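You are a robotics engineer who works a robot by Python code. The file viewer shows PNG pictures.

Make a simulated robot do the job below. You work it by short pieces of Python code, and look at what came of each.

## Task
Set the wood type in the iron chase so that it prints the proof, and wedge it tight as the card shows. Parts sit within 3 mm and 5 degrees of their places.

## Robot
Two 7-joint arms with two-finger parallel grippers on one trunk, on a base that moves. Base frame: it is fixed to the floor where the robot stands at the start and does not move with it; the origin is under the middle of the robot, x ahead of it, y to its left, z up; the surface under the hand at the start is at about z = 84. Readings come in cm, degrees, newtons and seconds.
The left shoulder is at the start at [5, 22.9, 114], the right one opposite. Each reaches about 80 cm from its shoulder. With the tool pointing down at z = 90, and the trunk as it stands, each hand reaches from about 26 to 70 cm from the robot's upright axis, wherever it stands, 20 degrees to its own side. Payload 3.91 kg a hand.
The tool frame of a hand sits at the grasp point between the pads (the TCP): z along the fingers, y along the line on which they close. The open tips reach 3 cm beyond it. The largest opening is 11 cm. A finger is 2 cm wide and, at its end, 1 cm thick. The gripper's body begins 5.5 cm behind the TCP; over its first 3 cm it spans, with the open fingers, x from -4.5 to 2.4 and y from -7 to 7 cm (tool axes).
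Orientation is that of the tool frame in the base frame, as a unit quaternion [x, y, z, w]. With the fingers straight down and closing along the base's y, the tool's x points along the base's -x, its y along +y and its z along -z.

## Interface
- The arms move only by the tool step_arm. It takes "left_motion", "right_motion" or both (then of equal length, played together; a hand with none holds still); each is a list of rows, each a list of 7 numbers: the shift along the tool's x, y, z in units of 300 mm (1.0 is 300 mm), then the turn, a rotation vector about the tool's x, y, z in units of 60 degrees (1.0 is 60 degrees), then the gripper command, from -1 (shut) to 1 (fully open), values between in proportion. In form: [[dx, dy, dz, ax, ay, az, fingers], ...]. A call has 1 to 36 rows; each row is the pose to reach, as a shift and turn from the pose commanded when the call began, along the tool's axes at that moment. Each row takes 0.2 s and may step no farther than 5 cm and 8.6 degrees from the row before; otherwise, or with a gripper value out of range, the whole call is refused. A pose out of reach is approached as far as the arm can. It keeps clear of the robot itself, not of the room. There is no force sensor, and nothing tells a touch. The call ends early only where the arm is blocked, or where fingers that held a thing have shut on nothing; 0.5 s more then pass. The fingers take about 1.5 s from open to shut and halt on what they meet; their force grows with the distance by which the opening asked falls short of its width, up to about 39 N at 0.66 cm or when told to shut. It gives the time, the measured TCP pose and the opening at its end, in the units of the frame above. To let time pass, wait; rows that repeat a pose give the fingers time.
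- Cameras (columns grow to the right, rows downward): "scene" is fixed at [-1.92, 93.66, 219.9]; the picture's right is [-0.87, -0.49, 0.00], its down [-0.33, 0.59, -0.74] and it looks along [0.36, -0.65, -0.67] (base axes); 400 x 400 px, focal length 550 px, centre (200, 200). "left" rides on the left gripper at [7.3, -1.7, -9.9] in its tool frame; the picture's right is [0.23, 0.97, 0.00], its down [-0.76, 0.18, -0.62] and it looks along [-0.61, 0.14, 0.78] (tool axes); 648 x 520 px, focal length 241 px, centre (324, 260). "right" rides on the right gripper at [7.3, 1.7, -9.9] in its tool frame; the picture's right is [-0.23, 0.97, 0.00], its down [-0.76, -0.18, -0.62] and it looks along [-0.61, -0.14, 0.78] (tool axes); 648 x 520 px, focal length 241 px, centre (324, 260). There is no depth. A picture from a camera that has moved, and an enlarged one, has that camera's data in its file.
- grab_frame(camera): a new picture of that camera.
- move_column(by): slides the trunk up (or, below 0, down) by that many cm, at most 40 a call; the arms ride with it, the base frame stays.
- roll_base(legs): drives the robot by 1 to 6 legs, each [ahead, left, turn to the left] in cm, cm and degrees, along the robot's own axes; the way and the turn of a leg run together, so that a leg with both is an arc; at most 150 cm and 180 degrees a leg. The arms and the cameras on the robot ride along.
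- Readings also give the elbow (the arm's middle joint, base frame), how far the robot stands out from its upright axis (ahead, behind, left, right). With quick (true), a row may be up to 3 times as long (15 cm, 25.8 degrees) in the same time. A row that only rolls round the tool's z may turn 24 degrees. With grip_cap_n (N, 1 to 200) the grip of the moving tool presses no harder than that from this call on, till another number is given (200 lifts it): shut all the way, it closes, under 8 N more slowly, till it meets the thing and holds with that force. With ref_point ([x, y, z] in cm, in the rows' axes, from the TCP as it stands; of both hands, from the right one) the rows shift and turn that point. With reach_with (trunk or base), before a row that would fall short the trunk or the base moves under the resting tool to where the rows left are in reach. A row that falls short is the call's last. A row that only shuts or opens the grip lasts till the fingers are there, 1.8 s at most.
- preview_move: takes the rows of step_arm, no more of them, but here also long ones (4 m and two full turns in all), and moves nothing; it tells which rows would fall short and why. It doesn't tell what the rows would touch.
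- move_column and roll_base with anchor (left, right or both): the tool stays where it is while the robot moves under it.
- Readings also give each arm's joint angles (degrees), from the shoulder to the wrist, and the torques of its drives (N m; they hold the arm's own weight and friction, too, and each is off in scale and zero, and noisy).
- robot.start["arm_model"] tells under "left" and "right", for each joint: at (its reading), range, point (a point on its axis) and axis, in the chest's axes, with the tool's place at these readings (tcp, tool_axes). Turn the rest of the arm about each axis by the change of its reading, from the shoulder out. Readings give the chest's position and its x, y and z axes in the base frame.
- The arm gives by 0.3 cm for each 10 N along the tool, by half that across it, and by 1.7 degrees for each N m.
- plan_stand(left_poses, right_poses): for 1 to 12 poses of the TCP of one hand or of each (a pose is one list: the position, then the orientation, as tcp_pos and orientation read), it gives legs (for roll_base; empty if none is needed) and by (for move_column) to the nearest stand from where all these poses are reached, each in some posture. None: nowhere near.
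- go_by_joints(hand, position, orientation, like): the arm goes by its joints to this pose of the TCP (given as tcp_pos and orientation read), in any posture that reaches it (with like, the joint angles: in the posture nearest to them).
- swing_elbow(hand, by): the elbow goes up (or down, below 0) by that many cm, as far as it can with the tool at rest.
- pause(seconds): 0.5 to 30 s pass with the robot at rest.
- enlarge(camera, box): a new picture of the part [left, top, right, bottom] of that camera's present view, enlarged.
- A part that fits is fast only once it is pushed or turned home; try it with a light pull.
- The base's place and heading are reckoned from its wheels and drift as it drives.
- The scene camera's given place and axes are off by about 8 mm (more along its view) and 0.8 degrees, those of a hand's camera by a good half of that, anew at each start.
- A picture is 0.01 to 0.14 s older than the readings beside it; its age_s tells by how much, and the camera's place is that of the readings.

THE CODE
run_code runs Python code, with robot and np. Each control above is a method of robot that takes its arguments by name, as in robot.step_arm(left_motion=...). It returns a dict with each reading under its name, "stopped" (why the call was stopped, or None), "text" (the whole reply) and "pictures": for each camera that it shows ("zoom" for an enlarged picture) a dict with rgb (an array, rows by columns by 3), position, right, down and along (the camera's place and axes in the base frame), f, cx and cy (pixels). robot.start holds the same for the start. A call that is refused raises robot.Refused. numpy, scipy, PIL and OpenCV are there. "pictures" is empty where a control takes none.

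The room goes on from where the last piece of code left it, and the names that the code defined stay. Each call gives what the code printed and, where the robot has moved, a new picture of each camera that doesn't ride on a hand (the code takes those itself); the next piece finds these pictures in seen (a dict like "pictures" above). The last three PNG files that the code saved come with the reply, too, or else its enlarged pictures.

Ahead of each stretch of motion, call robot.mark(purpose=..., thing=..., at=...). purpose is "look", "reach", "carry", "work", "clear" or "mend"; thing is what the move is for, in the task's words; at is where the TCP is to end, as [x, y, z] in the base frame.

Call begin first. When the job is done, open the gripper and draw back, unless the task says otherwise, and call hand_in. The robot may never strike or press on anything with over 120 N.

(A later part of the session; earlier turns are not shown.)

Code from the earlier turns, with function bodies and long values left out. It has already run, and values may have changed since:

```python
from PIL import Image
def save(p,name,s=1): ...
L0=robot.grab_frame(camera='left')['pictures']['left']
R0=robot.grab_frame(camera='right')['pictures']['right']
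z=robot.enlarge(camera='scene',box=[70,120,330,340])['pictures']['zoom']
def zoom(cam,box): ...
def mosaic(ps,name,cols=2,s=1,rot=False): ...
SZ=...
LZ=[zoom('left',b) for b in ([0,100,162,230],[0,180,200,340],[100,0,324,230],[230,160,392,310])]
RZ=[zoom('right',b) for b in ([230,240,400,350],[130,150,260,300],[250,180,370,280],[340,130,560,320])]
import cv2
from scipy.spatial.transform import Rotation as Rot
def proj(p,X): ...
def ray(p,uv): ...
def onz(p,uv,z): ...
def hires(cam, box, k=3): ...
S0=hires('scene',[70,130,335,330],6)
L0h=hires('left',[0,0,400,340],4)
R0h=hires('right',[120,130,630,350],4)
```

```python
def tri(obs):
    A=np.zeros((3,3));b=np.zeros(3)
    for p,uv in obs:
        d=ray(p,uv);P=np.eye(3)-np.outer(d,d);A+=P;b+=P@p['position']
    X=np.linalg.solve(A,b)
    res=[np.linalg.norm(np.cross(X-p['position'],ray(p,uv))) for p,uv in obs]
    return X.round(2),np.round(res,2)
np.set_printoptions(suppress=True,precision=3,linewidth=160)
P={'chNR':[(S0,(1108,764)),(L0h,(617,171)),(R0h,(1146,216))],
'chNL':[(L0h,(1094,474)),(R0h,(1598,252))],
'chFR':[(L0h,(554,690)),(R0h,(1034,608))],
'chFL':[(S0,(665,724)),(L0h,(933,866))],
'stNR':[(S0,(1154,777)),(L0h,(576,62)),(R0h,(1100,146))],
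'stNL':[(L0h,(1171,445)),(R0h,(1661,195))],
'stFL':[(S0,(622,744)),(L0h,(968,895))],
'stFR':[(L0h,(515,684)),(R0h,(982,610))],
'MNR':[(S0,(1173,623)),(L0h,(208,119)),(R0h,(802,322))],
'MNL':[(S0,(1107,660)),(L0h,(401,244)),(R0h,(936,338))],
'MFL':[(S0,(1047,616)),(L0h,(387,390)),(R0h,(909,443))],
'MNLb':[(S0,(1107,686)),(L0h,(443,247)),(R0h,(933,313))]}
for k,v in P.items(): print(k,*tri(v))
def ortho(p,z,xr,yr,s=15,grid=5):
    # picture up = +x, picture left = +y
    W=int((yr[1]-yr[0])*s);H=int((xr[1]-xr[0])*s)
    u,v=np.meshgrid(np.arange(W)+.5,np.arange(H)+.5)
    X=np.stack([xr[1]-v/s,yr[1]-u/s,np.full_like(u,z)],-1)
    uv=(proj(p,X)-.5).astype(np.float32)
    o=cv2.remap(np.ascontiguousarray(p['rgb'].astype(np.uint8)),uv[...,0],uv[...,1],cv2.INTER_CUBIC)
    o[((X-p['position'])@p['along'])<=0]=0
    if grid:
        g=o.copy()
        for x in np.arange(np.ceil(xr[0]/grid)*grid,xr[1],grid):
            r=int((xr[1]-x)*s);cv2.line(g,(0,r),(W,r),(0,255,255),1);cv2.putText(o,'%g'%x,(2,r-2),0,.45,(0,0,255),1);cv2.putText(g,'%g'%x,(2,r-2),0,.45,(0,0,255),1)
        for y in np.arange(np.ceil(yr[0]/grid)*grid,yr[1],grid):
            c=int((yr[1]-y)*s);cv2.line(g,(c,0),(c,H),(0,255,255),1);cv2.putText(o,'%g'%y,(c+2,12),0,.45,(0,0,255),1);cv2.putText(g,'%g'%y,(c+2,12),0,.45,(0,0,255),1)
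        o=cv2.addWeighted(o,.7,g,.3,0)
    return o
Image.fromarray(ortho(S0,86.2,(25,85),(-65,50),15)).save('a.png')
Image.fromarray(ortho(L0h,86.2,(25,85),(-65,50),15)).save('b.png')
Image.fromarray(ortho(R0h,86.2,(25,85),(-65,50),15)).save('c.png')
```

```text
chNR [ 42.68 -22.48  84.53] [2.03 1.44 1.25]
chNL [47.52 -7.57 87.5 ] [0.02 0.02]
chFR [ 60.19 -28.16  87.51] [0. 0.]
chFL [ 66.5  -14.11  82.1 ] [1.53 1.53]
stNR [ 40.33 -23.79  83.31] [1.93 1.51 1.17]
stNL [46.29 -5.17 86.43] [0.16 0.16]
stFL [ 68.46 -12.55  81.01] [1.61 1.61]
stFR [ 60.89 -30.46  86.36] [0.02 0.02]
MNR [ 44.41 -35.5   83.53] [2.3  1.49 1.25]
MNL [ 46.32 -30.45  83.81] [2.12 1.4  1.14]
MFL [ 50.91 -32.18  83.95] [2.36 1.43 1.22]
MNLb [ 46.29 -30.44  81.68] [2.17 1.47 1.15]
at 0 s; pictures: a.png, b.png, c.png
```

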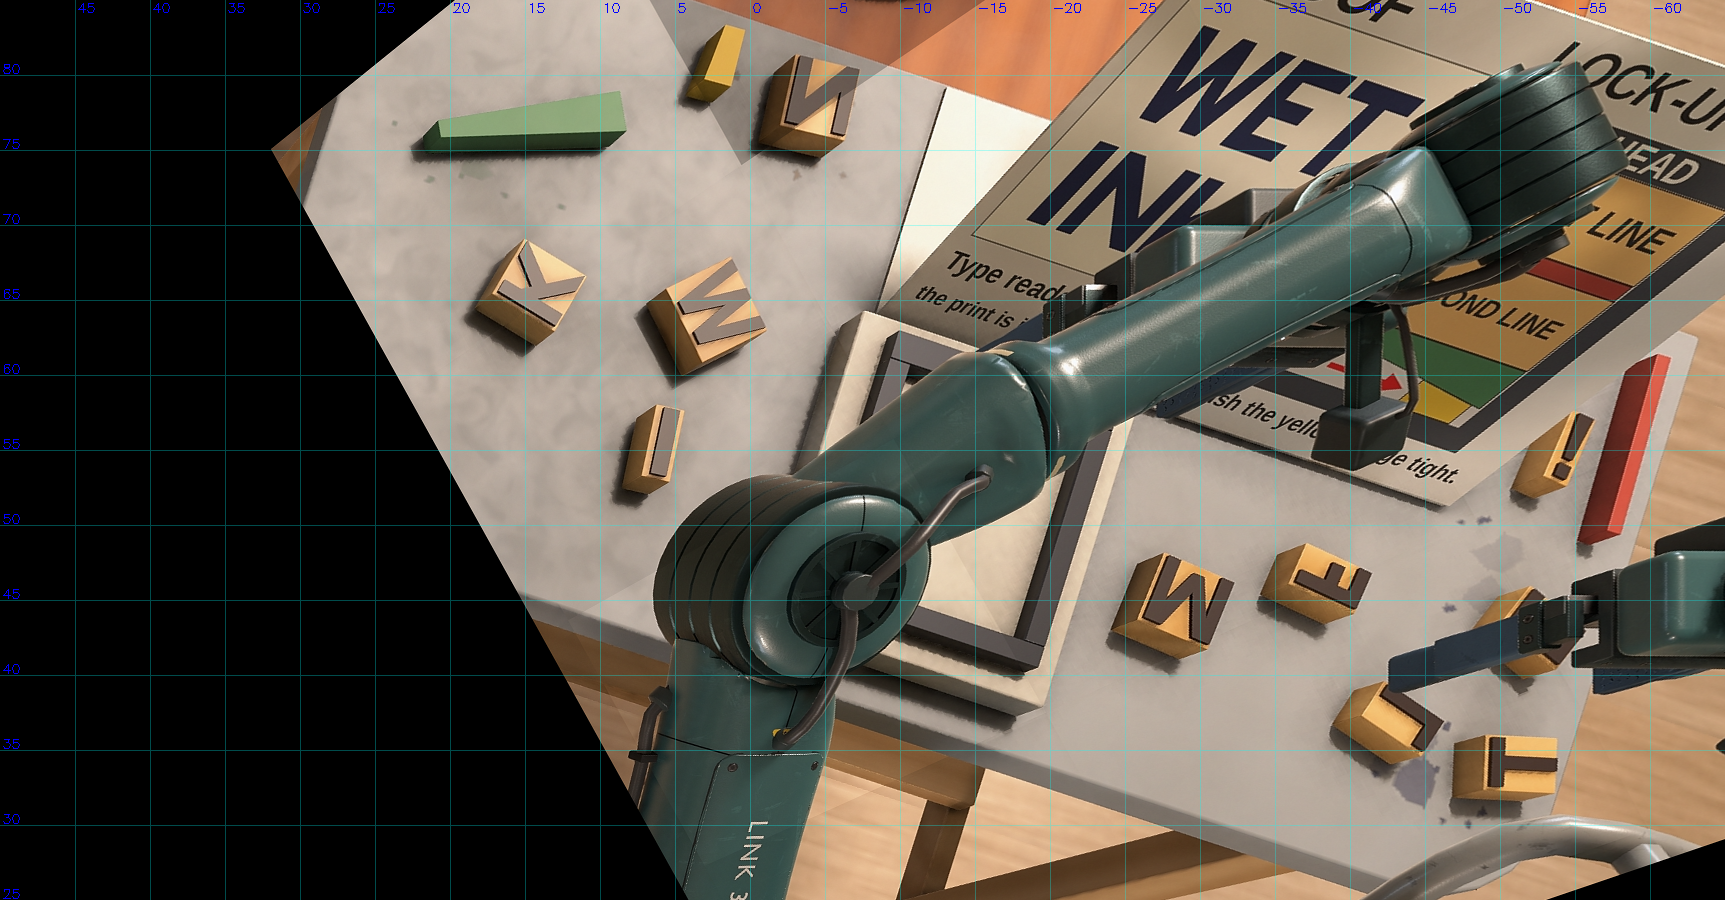

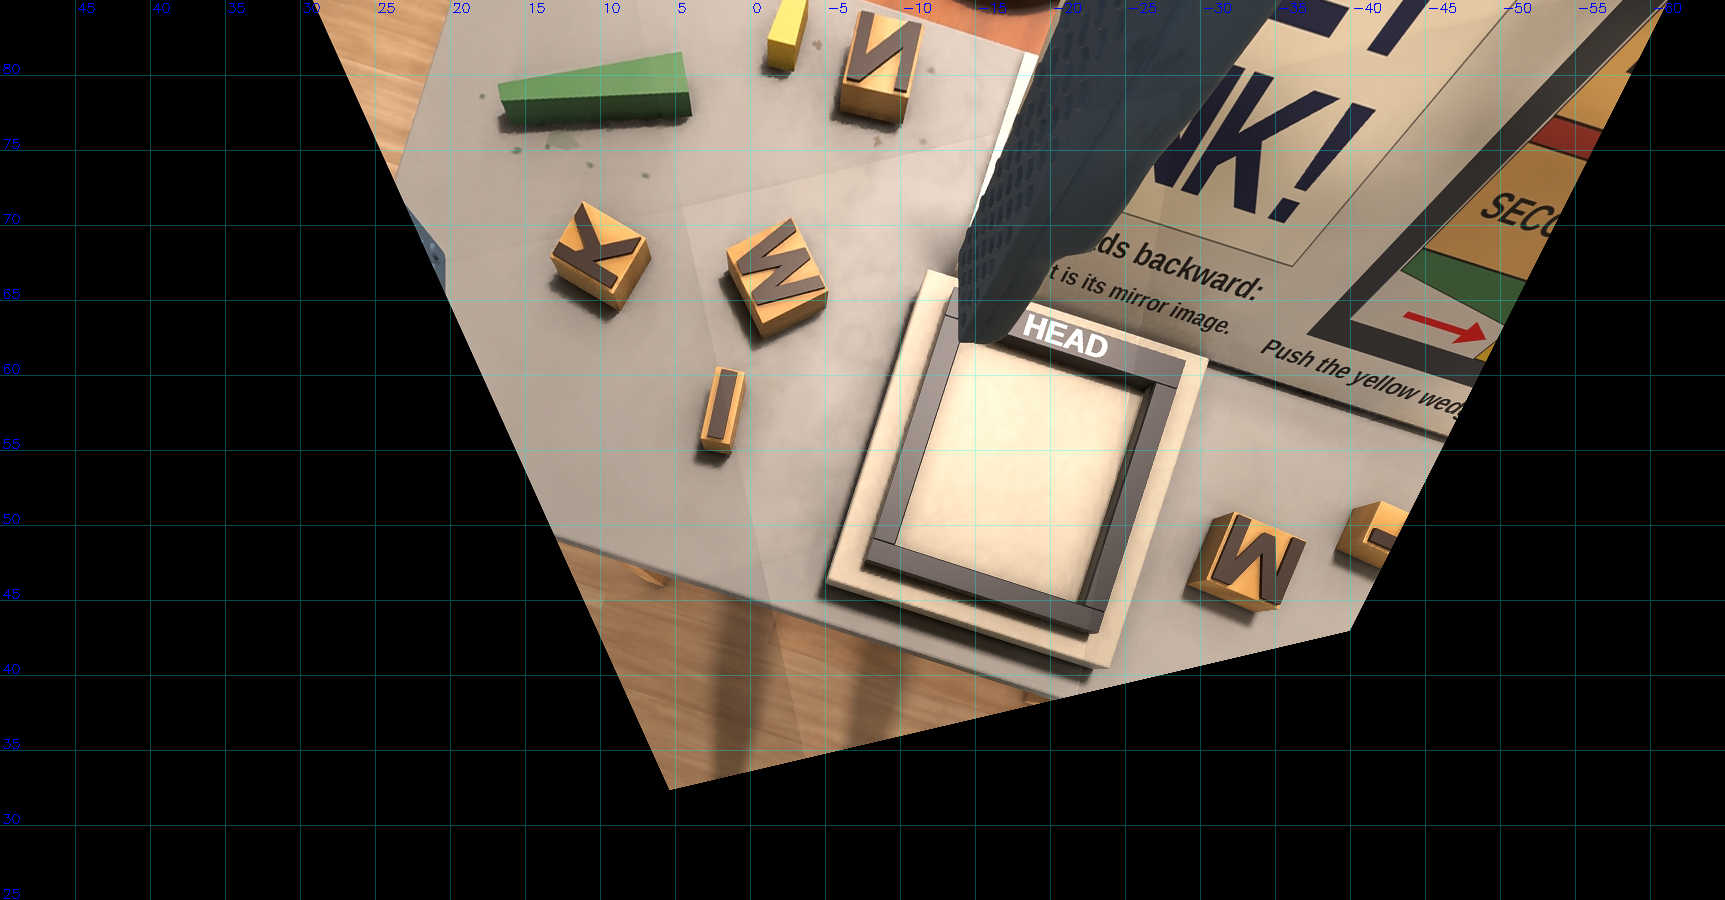

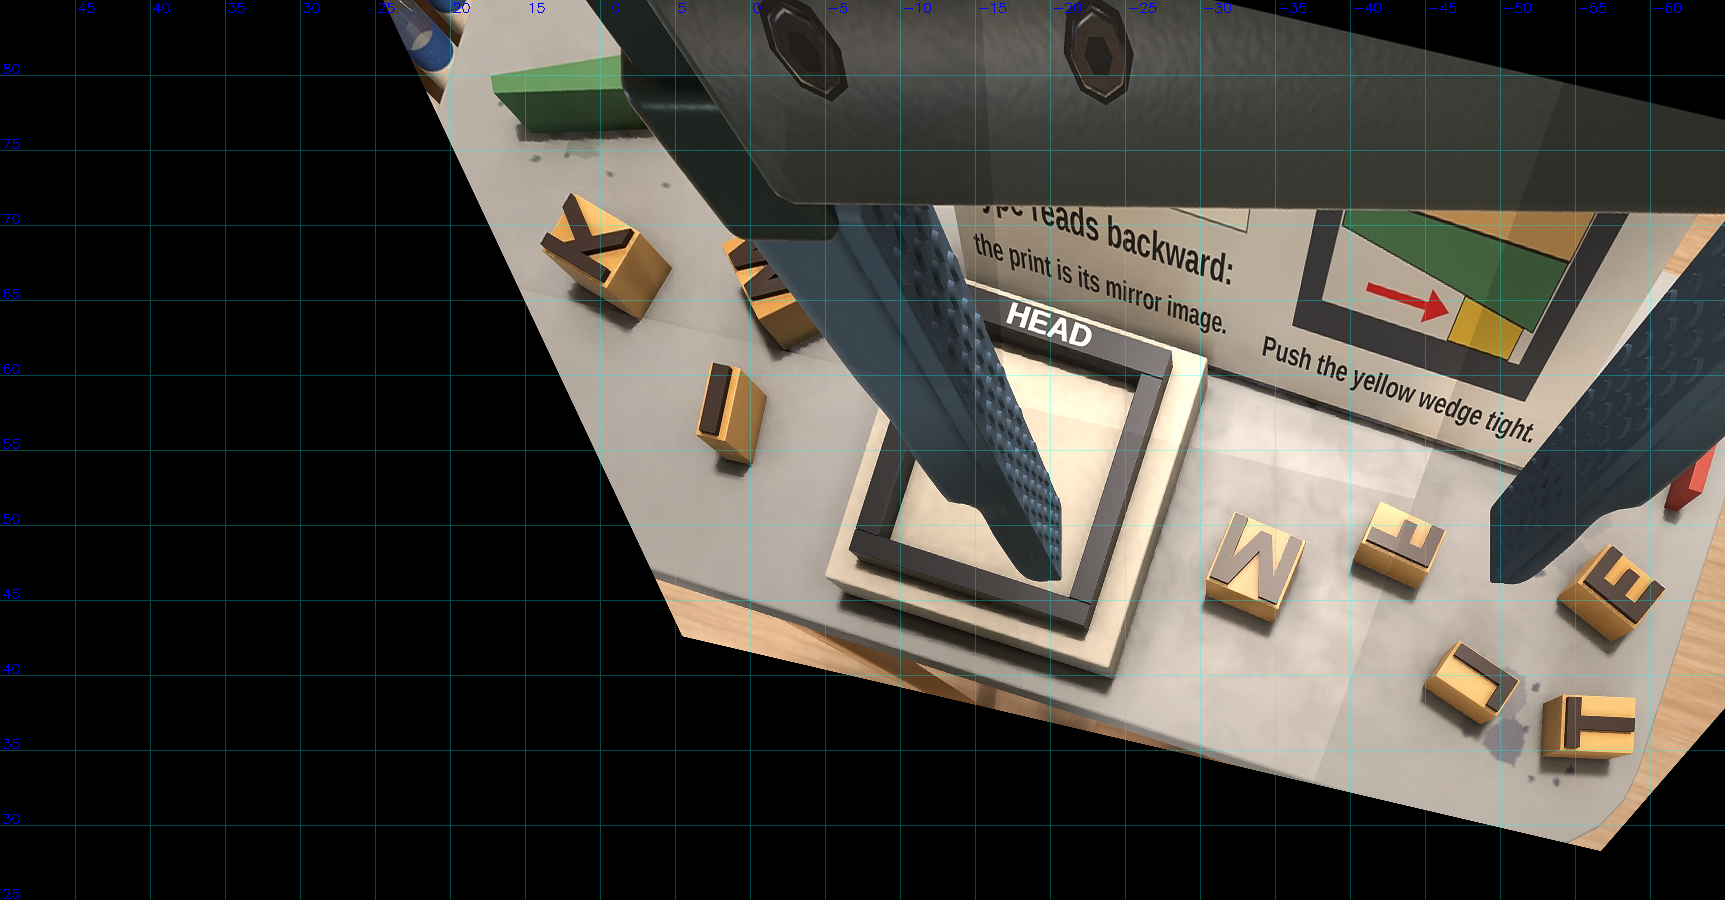

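```python
Sall=hires('scene',[0,100,400,400],3); save(Sall,'a.png')
Rt=hires('right',[200,0,648,180],3); save(Rt,'b.png')
TH=-17.7
def qpsi(psi):
    return (Rot.from_euler('z',psi,degrees=True)*Rot.from_quat([0,1,0,0]))
def pose(x,y,z,psi): return [float(x),float(y),float(z)]+[float(a) for a in qpsi(psi).as_quat()]
Lp=[pose(83,-2.5,87.5,182+TH),pose(81,-9,87.5,85+TH),pose(79.5,10,87.5,117+TH),pose(68.5,10.5,87.5,-15+TH),pose(67.5,-1.8,87.5,46+TH),pose(58,2,87.5,85+TH),pose(58,-23,90,90+TH),pose(48.5,-12,90,90+TH)]
Rp=[pose(36.7,-56.5,87.5,17+TH),pose(46,-58,87.5,-202+TH),pose(58,-60,87.5,-88+TH),pose(58,-64.5,87.5,-180+TH),pose(60,-15.5,90,-90+TH),pose(53,-13,90,-90+TH)]
print(robot.plan_stand(left_poses=Lp,right_poses=Rp)['text'])
print(robot.plan_stand(left_poses=Lp)['text'])
print(robot.plan_stand(right_poses=Rp)['text'])
print(robot.plan_stand(left_poses=Lp[:2])['text'])
```

```text
legs: [[22.5, -15.0, 0.0], [0.0, 0.0, -15.0]]
by: 0.0
legs: [[30.0, 0.0, 0.0], [0.0, 0.0, -15.0]]
by: 0.0
legs: [[15.0, -15.0, 0.0]]
by: 0.0
legs: [[22.5, -7.5, 0.0], [0.0, 0.0, -30.0]]
by: 0.0
at 0 s; pictures: scene, a.png, b.png
```

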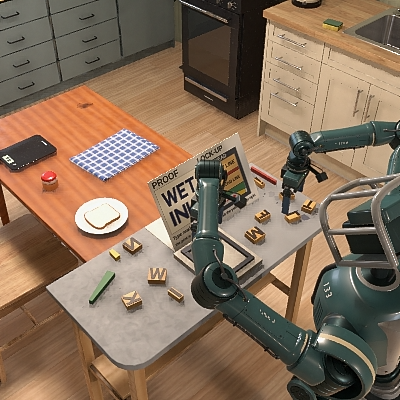

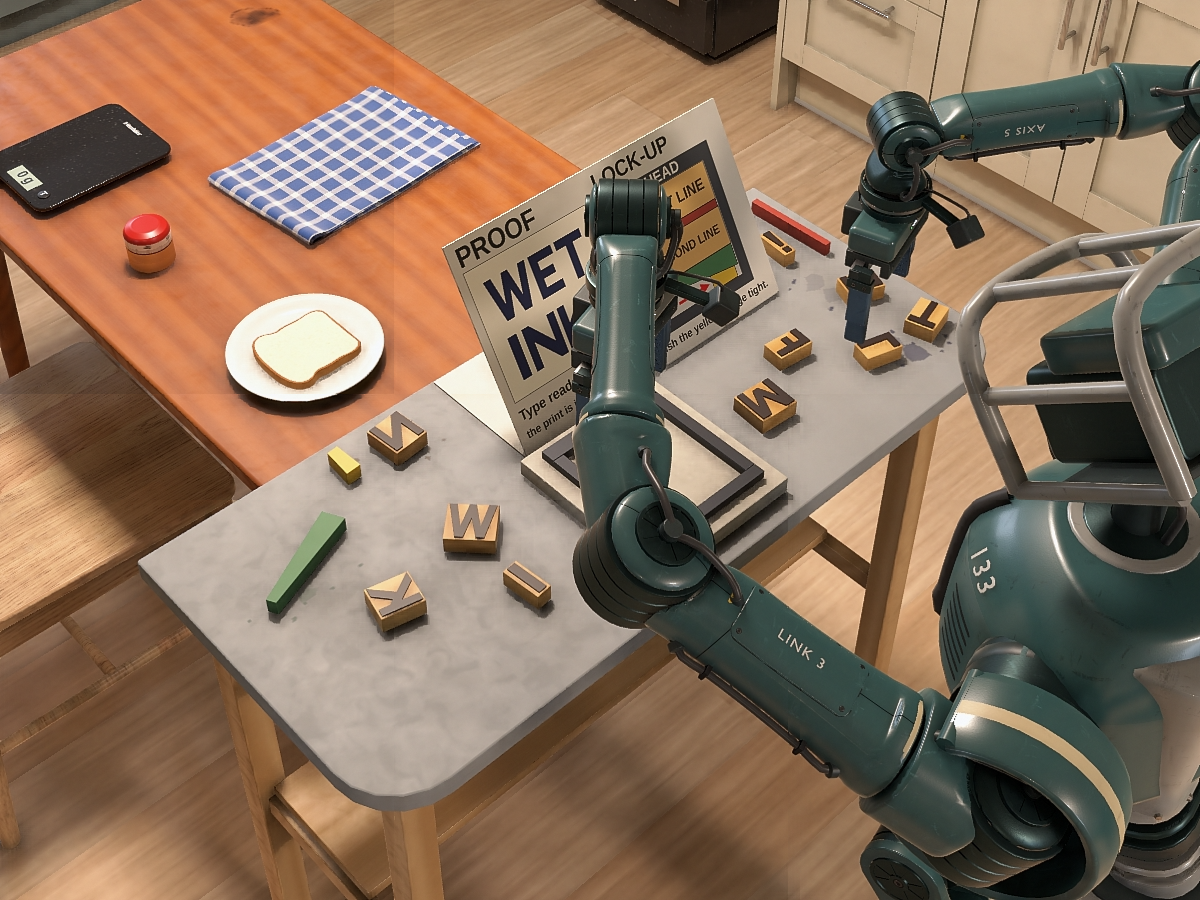

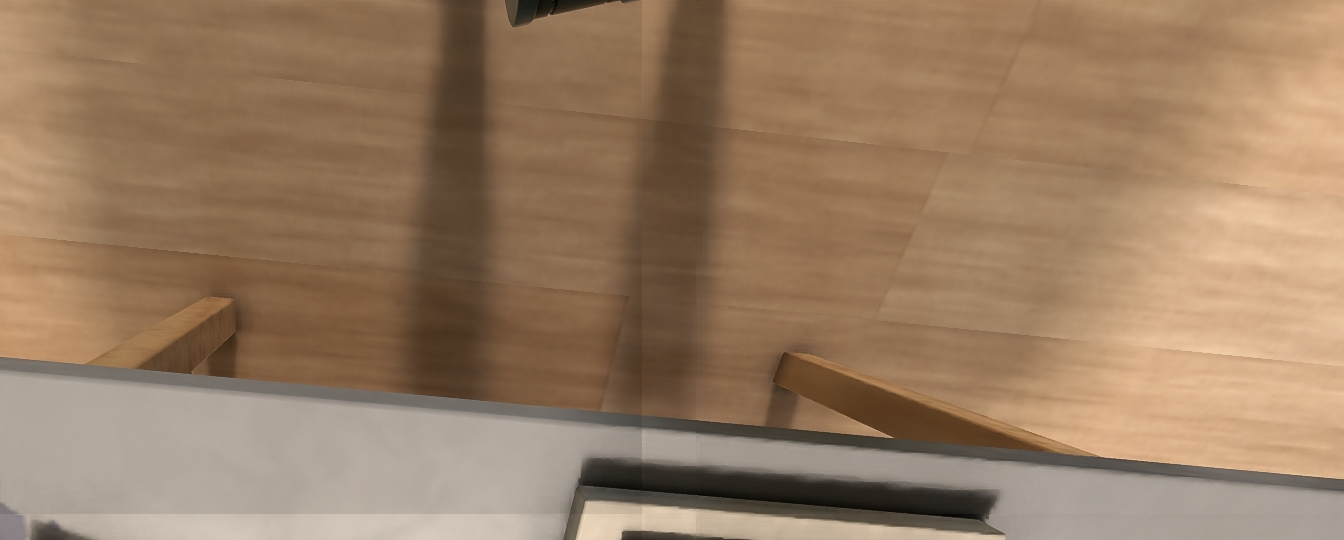

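```python
from scipy.optimize import least_squares
AM=robot.start['arm_model']
def fk(h,q):
    m=AM[h];R=np.eye(3);t=np.zeros(3);pts=[]
    for i in range(7):
        a=np.array(m['axis'][i]);a=a/np.linalg.norm(a);p=np.array(m['point'][i])
        pts.append(R@p+t)
        Ri=cv2.Rodrigues(a*np.radians(q[i]-m['at'][i]))[0]
        t=t+R@(p-Ri@p);R=R@Ri
    return R@np.array(m['tcp'])+t,R@np.array(m['tool_axes']).T,np.array(pts)
U=np.array([np.cos(np.radians(TH)),np.sin(np.radians(TH)),0]);V=np.array([-U[1],U[0],0])
def uv(X): X=np.asarray(X,float);return np.stack([X@U,X@V,X[...,2]],-1)
q=list(AM['left']['at'])
for e in (2,10,20,30,40,50,66,100,120,144):
    q[3]=e;_,_,pts=fk('left',q);print(e,np.linalg.norm(pts[5]-pts[1]).round(1))
print('legs',uv(onz(Rt,(235,298),0)),uv(onz(Rt,(783,352),0)))
for z in (0,5,10,20,30,60,84): print('robot part',z,onz(Rt,(515,25),z),onz(Rt,(640,2),z))
print('edge',uv(onz(R0h,(1300,48),84)),uv(onz(R0h,(1300,60),84)),uv(onz(L0h,(1300,440),84)))
# scene camera correction from shared points
objs={'chNR':None}
pts=[];im=[]
for k,v in P.items():
    d={id(p):u_ for p,u_ in v}
    if id(S0) in d and id(R0h) in d:
        pts.append(tri([(L0h,d[id(L0h)]),(R0h,d[id(R0h)])])[0]);im.append(d[id(S0)]);print(k,pts[-1])
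extra=[(onz(L0h,(968,895),86.4),(622,744)),(onz(L0h,(1243,1157),85.9),(224,843)),(onz(L0h,(1396,1051),86.2),(395,963)),(onz(L0h,(1470,1159),84),(78,1062)),(onz(R0h,(86,216),86.2),(1478,435)),(onz(R0h,(148,310),86.2),(1424,414)),(onz(L0h,(1282,838),86.2),(586,958))]
for a,b in extra: pts.append(a);im.append(b)
pts=np.array(pts);im=np.array(im,float)
def corr(p,x):
    Rm=Rot.from_rotvec(np.radians(x[3:])).as_matrix();q=dict(p)
    q['position']=p['position']+x[:3]
    for k in('right','down','along'):q[k]=Rm@p[k]
    return q
r=least_squares(lambda x:np.r_[((proj(corr(S0,x),pts)-im)/4).ravel(),x[:3]/1.0,x[3:]/0.8],np.zeros(6))
SC=r.x;print(SC,r.fun[:-6]*4)
S0c=corr(S0,SC)
# card
bl=onz(S0c,(1137,405),84.2);print('card bottom right',uv(bl))
for z in (104,106,108,110,112): print(z,uv(onz(S0c,(1006,16),z)),uv(onz(S0c,(465,315),z)))
Sc=corr(Sall,SC)
for z in (15,20,25,30,35): print('shelf',z,uv(onz(Sc,(828,530),z)),uv(onz(Sc,(868,560),z)))
Image.fromarray(ortho(S0c,86.2,(25,90),(-72,30),17)).save('a.png')
```

```text
2 61.1
10 61.1
20 60.8
30 60.0
40 58.7
50 57.0
66 53.3
100 42.3
120 34.0
144 22.7
legs [ 47.913 -38.816   0.   ] [48.203 39.28   0.   ]
robot part 0 [ 16.302 -11.137   0.   ] [17.706  2.894  0.   ]
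robot part 5 [ 16.797 -11.964   5.   ] [18.142  1.48   5.   ]
robot part 10 [ 17.291 -12.791  10.   ] [18.577  0.065 10.   ]
robot part 20 [ 18.28  -14.446  20.   ] [19.449 -2.764 20.   ]
robot part 30 [ 19.27 -16.1   30.  ] [20.321 -5.593 30.   ]
robot part 60 [ 22.238 -21.063  60.   ] [ 22.936 -14.079  60.   ]
robot part 84 [ 24.612 -25.034  84.   ] [ 25.029 -20.869  84.   ]
edge [42.732 -3.933 84.   ] [43.097 -3.786 84.   ] [43.234 13.235 84.   ]
chNR [ 42.78 -22.72  87.18]
stNR [ 40.48 -23.94  86.16]
MNR [ 44.43 -35.23  86.24]
MNL [ 46.32 -30.42  86.22]
MFL [ 50.83 -32.23  86.23]
MNLb [ 46.31 -30.36  84.28]
[ 0.723  1.09   1.142 -0.988 -0.286  0.032] [  2.169  -5.802   2.026  -5.36    0.939  -2.86    2.299   0.723   4.74   -2.077  -0.341  -0.891  12.657  -6.296  17.165  -4.487 -67.169  27.845  21.287
  -7.556  -3.895   4.217  -4.678   4.042  13.299  -2.457]
card bottom right [ 68.743 -34.447  84.2  ]
104 [ 84.951 -37.97  104.   ] [ 85.125   5.305 104.   ]
106 [ 82.988 -35.785 106.   ] [ 83.158   6.751 106.   ]
108 [ 81.025 -33.6   108.   ] [ 81.192   8.196 108.   ]
110 [ 79.061 -31.415 110.   ] [ 79.226   9.642 110.   ]
112 [ 77.098 -29.23  112.   ] [ 77.259  11.087 112.   ]
shelf 15 [ 73.345 -59.313  15.   ] [ 64.819 -59.227  15.   ]
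shelf 20 [ 70.839 -55.692  20.   ] [ 62.519 -55.609  20.   ]
shelf 25 [ 68.332 -52.071  25.   ] [ 60.219 -51.99   25.   ]
shelf 30 [ 65.825 -48.45   30.   ] [ 57.919 -48.371  30.   ]
shelf 35 [ 63.319 -44.829  35.   ] [ 55.62  -44.752  35.   ]
at 0 s; pictures: a.png
```

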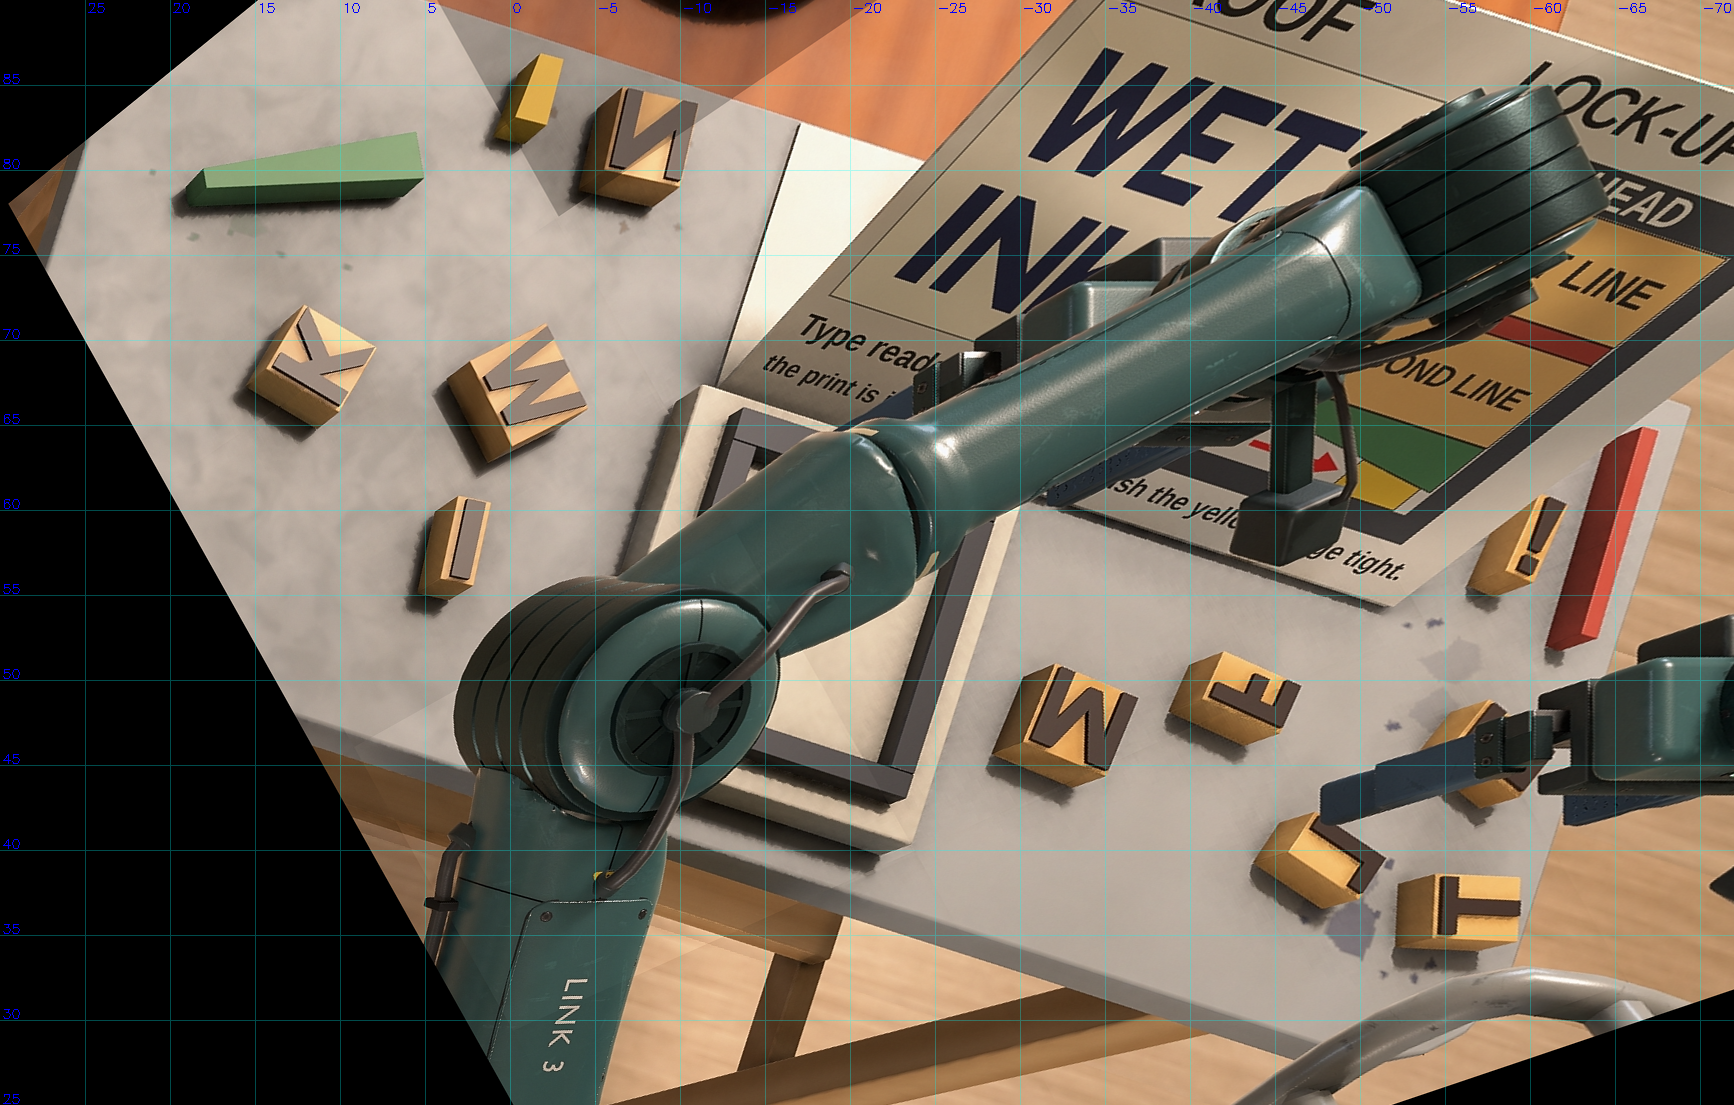

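```python
keep=[i for i in range(len(pts)) if i not in (8,)]
for i in range(len(pts)): print(i,pts[i],proj(S0c,pts[i])-im[i])
def ik(h,X,R,q0,w=0.002):
    rg=np.array(AM[h]['range']);q0=np.clip(q0,rg[:,0]+.1,rg[:,1]-.1)
    def f(q):
        p,Rq,_=fk(h,q)
        return np.r_[p-X,cv2.Rodrigues(Rq@R.T)[0].ravel()*57.3*.5,(q-q0)*w]
    r=least_squares(f,q0,bounds=(rg[:,0],rg[:,1]),max_nfev=60)
    return r.x,np.linalg.norm(r.fun[:6])
def follow(h,q,a,b,n=8):
    for t in np.linspace(0,1,n+1)[1:]:
        c=np.array(a)*(1-t)+np.array(b)*t
        q,e=ik(h,c[:3]-[0,0,114],qpsi(c[3]).as_matrix(),q)
    return q,e
d=19
seqL=[('W',65,19,88,46),('ch',61,-4,90,90),('I',54.7,19.5,88,85),('ch',55,-5,90,90),('N',80.5,16.5,88,85),('ch',55,-2,90,90),('K',62,31,88,-15),('ch',55,2,90,90),('G',72.5,35,88,117),('ch',52,0,90,90),('Y',80.5,23,88,182),('ch',50,3,90,90)]
seqR=[('T',52,-42.7,88,-163),('ch',61,3.5,90,-270),('E',61.5,-41.3,88,-202),('ch',61,0,90,-90),('red',75,-44,88,-177),('ch',57,0,90,-270),('!',73.5,-39.5,88,-88),('ch',55,5,90,-90),('T2',52,-42.7,88,17),('red2',75,-44,88,3)]
for h,seq,a in (('left',seqL,[47.6,0,117,0]),('right',seqR,[35.3,-32.6,109.7,0])):
    q=np.array(AM[h]['at'])
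    for n,*b in seq:
        b=np.array(b,float);b[0]-=d
        q,e=follow(h,q,a,b);a=b
        print(h,n,q.round(0),round(e,2),(fk(h,q)[2][3]+[0,0,114]).round(0))
```

```text
0 [ 42.78 -22.72  87.18] [ 2.169 -5.802]
1 [ 40.48 -23.94  86.16] [ 2.026 -5.36 ]
2 [ 44.43 -35.23  86.24] [ 0.939 -2.86 ]
3 [ 46.32 -30.42  86.22] [2.299 0.723]
4 [ 50.83 -32.23  86.23] [ 4.74  -2.077]
5 [ 46.31 -30.36  84.28] [-0.341 -0.891]
6 [ 66.796 -11.833  86.4  ] [12.657 -6.296]
7 [81.792  4.602 85.9  ] [17.165 -4.487]
8 [71.522 11.087 86.2  ] [-67.169  27.845]
9 [80.591 18.903 84.   ] [21.287 -7.556]
10 [ 34.759 -58.813  86.2  ] [-3.895  4.217]
11 [ 38.413 -59.024  86.2  ] [-4.678  4.042]
12 [60.505  2.23  86.2  ] [13.299 -2.457]
left W [ 87.  44. -99. 101. -94.  80. -76.] 0.0 [ 29.  43. 113.]
left ch [ 86.   8. -94.  90. -94.  85.  -8.] 0.0 [ 36.  25. 112.]
left I [  85.   54.  -99.  125. -100.   81.  -23.] 0.0 [ 25.  47. 112.]
left ch [ 82.   8. -92. 101. -98.  89.   3.] 0.0 [ 36.  25. 110.]
left N [ 83.  17. -89.  48. -94.  84. -64.] 0.0 [ 35.  30. 110.]
left ch [ 82.  13. -91. 106. -98.  89.   2.] 0.0 [ 35.  28. 110.]
left K [  86.   64.  -98.  107.  -95.   79. -151.] 0.0 [ 20.  50. 113.]
left ch [  74.   20.  -83.  111. -103.   96.   -1.] 0.0 [ 34.  32. 106.]
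left G [  72.   50.  -75.   76. -101.   89.  -39.] 0.0 [ 25.  46. 108.]
left ch [  75.   17.  -85.  114. -103.   96.    6.] 0.0 [ 34.  30. 106.]
left Y [  78.   24.  -78.   50. -103.   88.   27.] 0.0 [ 33.  34. 108.]
left ch [  76.   22.  -87.  122. -102.   94.    9.] 0.0 [ 34.  33. 107.]
right T [-24. 128. -16. 118. -69.  38.   4.] 0.0 [ 14. -48. 130.]
right ch [-66. 147.  61. 118. -80.  54. 169.] 13.76 [ 30. -38. 124.]
right E [-58. 113.  36. 100. -81.  65.  47.] 0.0 [ 17. -51. 120.]
right ch [-66. 147.  59. 117. -80.  56. -13.] 11.04 [ 30. -38. 124.]
right red [-66. 147.  13.  60. -30.  55. -11.] 0.82 [ 30. -39. 123.]
right ch [-66. 147.  60. 122. -81.  56. 172.] 10.23 [ 30. -38. 124.]
right ! [-66. 143.  25.  69. -47.  56. -86.] 0.0 [ 29. -41. 123.]
right ch [-66. 147.  63. 126. -82.  54.  -3.] 13.95 [ 30. -38. 124.]
right T2 [ -13.  107.  -12.  118.  -87.   60. -170.] 0.0 [  9. -53. 122.]
right red2 [ -66.  137.   30.   70.  -58.   57. -172.] 3.13 [ 27. -44. 122.]
at 0 s; pictures: none, as the robot has not moved
```

```python
r=least_squares(lambda x:np.r_[((proj(corr(S0,x),pts[keep])-im[keep])/4).ravel(),x[:3]/1.0,x[3:]/0.8],np.zeros(6))
SC=r.x;print(SC,r.fun[:-6]*4);S0c=corr(S0,SC)
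for n,*b in seqR+[('T2hi',50,-40,100,10),('chT',61,3.5,90,-90)]:
    b=np.array(b,float);b[0]-=d
    for j1 in (85,110):
        best=None
        for j7 in (-120,0,120):
            q,e=ik('right',b[:3]-[0,0,114],qpsi(b[3]).as_matrix(),np.array([j1,45,-99,100,-94,80,j7]),w=np.array([.02,.002,.002,.002,.002,.002,.0001]))
            if best is None or e<best[1]: best=(q,e)
        q,e=best
        print(n,b,q.round(0),round(e,2),(fk('right',q)[2][3]+[0,0,114]).round(0))
```

```text
[ 0.406 -1.391 -0.571 -0.834 -0.471  0.252] [-1.3   -2.645 -0.631 -2.017 -0.504 -2.    -0.39   2.238  1.489 -1.289 -2.916  0.952  2.394 -3.519  0.752 -0.163  1.284  0.193  0.32   2.215 -1.204  1.76
  0.69   3.957]
T [  33.   -42.7   88.  -163. ] [ 85.  92. -99. 118. -96.  78.   9.] 0.0 [  6. -54. 114.]
T [  33.   -42.7   88.  -163. ] [ 110.   92. -123.  118.  -97.   79.    9.] 0.0 [  6. -54. 113.]
ch [  42.     3.5   90.  -270. ] [ 85.   9. -93.  91. -95.  86. 172.] 0.0 [ 36. -26. 111.]
ch [  42.     3.5   90.  -270. ] [ 109.    2. -121.   91.  -69.   61.  168.] 0.0 [ 35. -22. 123.]
E [  42.5  -41.3   88.  -202. ] [ 85.  75. -97. 100. -93.  79.  48.] 0.0 [ 15. -52. 113.]
E [  42.5  -41.3   88.  -202. ] [ 110.   72. -127.  100.  -87.   71.   48.] 0.0 [ 16. -52. 117.]
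ch [ 42.   0.  90. -90.] [ 85.  15. -93.  96. -95.  86.  -9.] 0.0 [ 35. -29. 111.]
ch [ 42.   0.  90. -90.] [ 109.    8. -122.   96.  -72.   61.  -12.] 0.0 [ 35. -26. 123.]
red [  56.  -44.   88. -177.] [ 85.  50. -96.  56. -87.  80.   3.] 0.0 [ 26. -45. 112.]
red [  56.  -44.   88. -177.] [ 107.   41. -146.   57.  -51.   63.   -3.] 0.0 [ 29. -42. 119.]
ch [  38.    0.   90. -270.] [  62.   13.  -69.  105. -114.  109.  172.] 0.06 [ 32. -28. 100.]
ch [  38.    0.   90. -270.] [ 118.    3. -129.  105.  -65.   50.  172.] 0.02 [ 33. -23. 128.]
! [ 54.5 -39.5  88.  -88. ] [ 85.  52. -95.  69. -89.  80. -75.] 0.0 [ 26. -46. 112.]
! [ 54.5 -39.5  88.  -88. ] [ 108.   44. -139.   69.  -62.   63.  -80.] 0.0 [ 28. -43. 120.]
ch [ 36.   5.  90. -90.] [ 85.   8. -94. 101. -96.  86.   4.] 0.0 [ 36. -25. 111.]
ch [ 36.   5.  90. -90.] [ 109.    1. -118.  101.  -74.   61.    1.] 0.0 [ 35. -21. 123.]
T2 [ 33.  -42.7  88.   17. ] [  85.   92.  -99.  118.  -96.   78. -171.] 0.0 [  6. -54. 114.]
T2 [ 33.  -42.7  88.   17. ] [ 110.   92. -123.  118.  -97.   79. -171.] 0.0 [  6. -54. 113.]
red2 [ 56. -44.  88.   3.] [ 105.   39. -147.   52.  -47.   65.  172.] 1.03 [ 29. -42. 119.]
red2 [ 56. -44.  88.   3.] [ 105.   39. -147.   52.  -47.   65.  172.] 1.03 [ 29. -42. 119.]
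T2hi [ 31. -40. 100.  10.] [  85.   94.  -75.  125.  -84.   98. -158.] 0.0 [  5. -54. 115.]
T2hi [ 31. -40. 100.  10.] [ 110.   94.  -99.  125.  -85.  100. -158.] 0.0 [  5. -54. 114.]
chT [ 42.    3.5  90.  -90. ] [ 85.   9. -93.  91. -95.  86.  -8.] 0.0 [ 36. -26. 111.]
chT [ 42.    3.5  90.  -90. ] [ 109.    2. -121.   91.  -69.   61.  -12.] 0.0 [ 35. -22. 123.]
at 0 s; pictures: none, as the robot has not moved
```

```python
robot.mark(purpose='reach',thing='wood type',at=[62.6,-23.1,117.1])
st=robot.roll_base(legs=[[18.3,-5.8,-17.8]])
print(st['text'])
L1=hires('left',[0,0,648,330],4);R1=hires('right',[100,60,648,390],4)
Image.fromarray(L1['rgb']).resize((1600,815),Image.LANCZOS).save('a.png')
Image.fromarray(R1['rgb']).resize((1600,963),Image.LANCZOS).save('b.png')
```

```text
time_s: 1.9
left_tcp_pos: [62.25, -23.03, 117.1]
left_orientation: [0.154, 0.988, 0.0, 0.0]
left_width: 10.99
left_joint angles: [116.3, 7.2, -88.1, 66.5, -67.5, 104.6, -117.2]
left_joint torques: [19.82, 1.71, 3.75, -2.21, 0.0, -0.05, -0.04]
left_elbow: [55.63, 5.21, 127.57]
right_tcp_pos: [40.36, -50.29, 109.74]
right_orientation: [0.155, 0.988, 0.001, 0.0]
right_width: 11.0
right_joint angles: [-10.4, 122.4, 23.3, 117.6, -56.9, 84.1, -144.5]
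right_joint torques: [5.42, 8.58, 4.85, -2.87, 0.08, 0.04, -0.05]
right_elbow: [11.45, -57.62, 130.48]
trunk travel left (down, up): [-36.0, 14.3]
robot x, y, heading: [16.53, -8.36, -17.9]
stands out: [52.3, 29.5, 31.0, 56.1]
chest position: [16.79, -8.49, 113.92]
chest axes: [[0.952, -0.3061, -0.0003], [0.3061, 0.952, 0.0001], [0.0002, -0.0002, 1.0]]
at 2 s; pictures: scene, a.png, b.png
```

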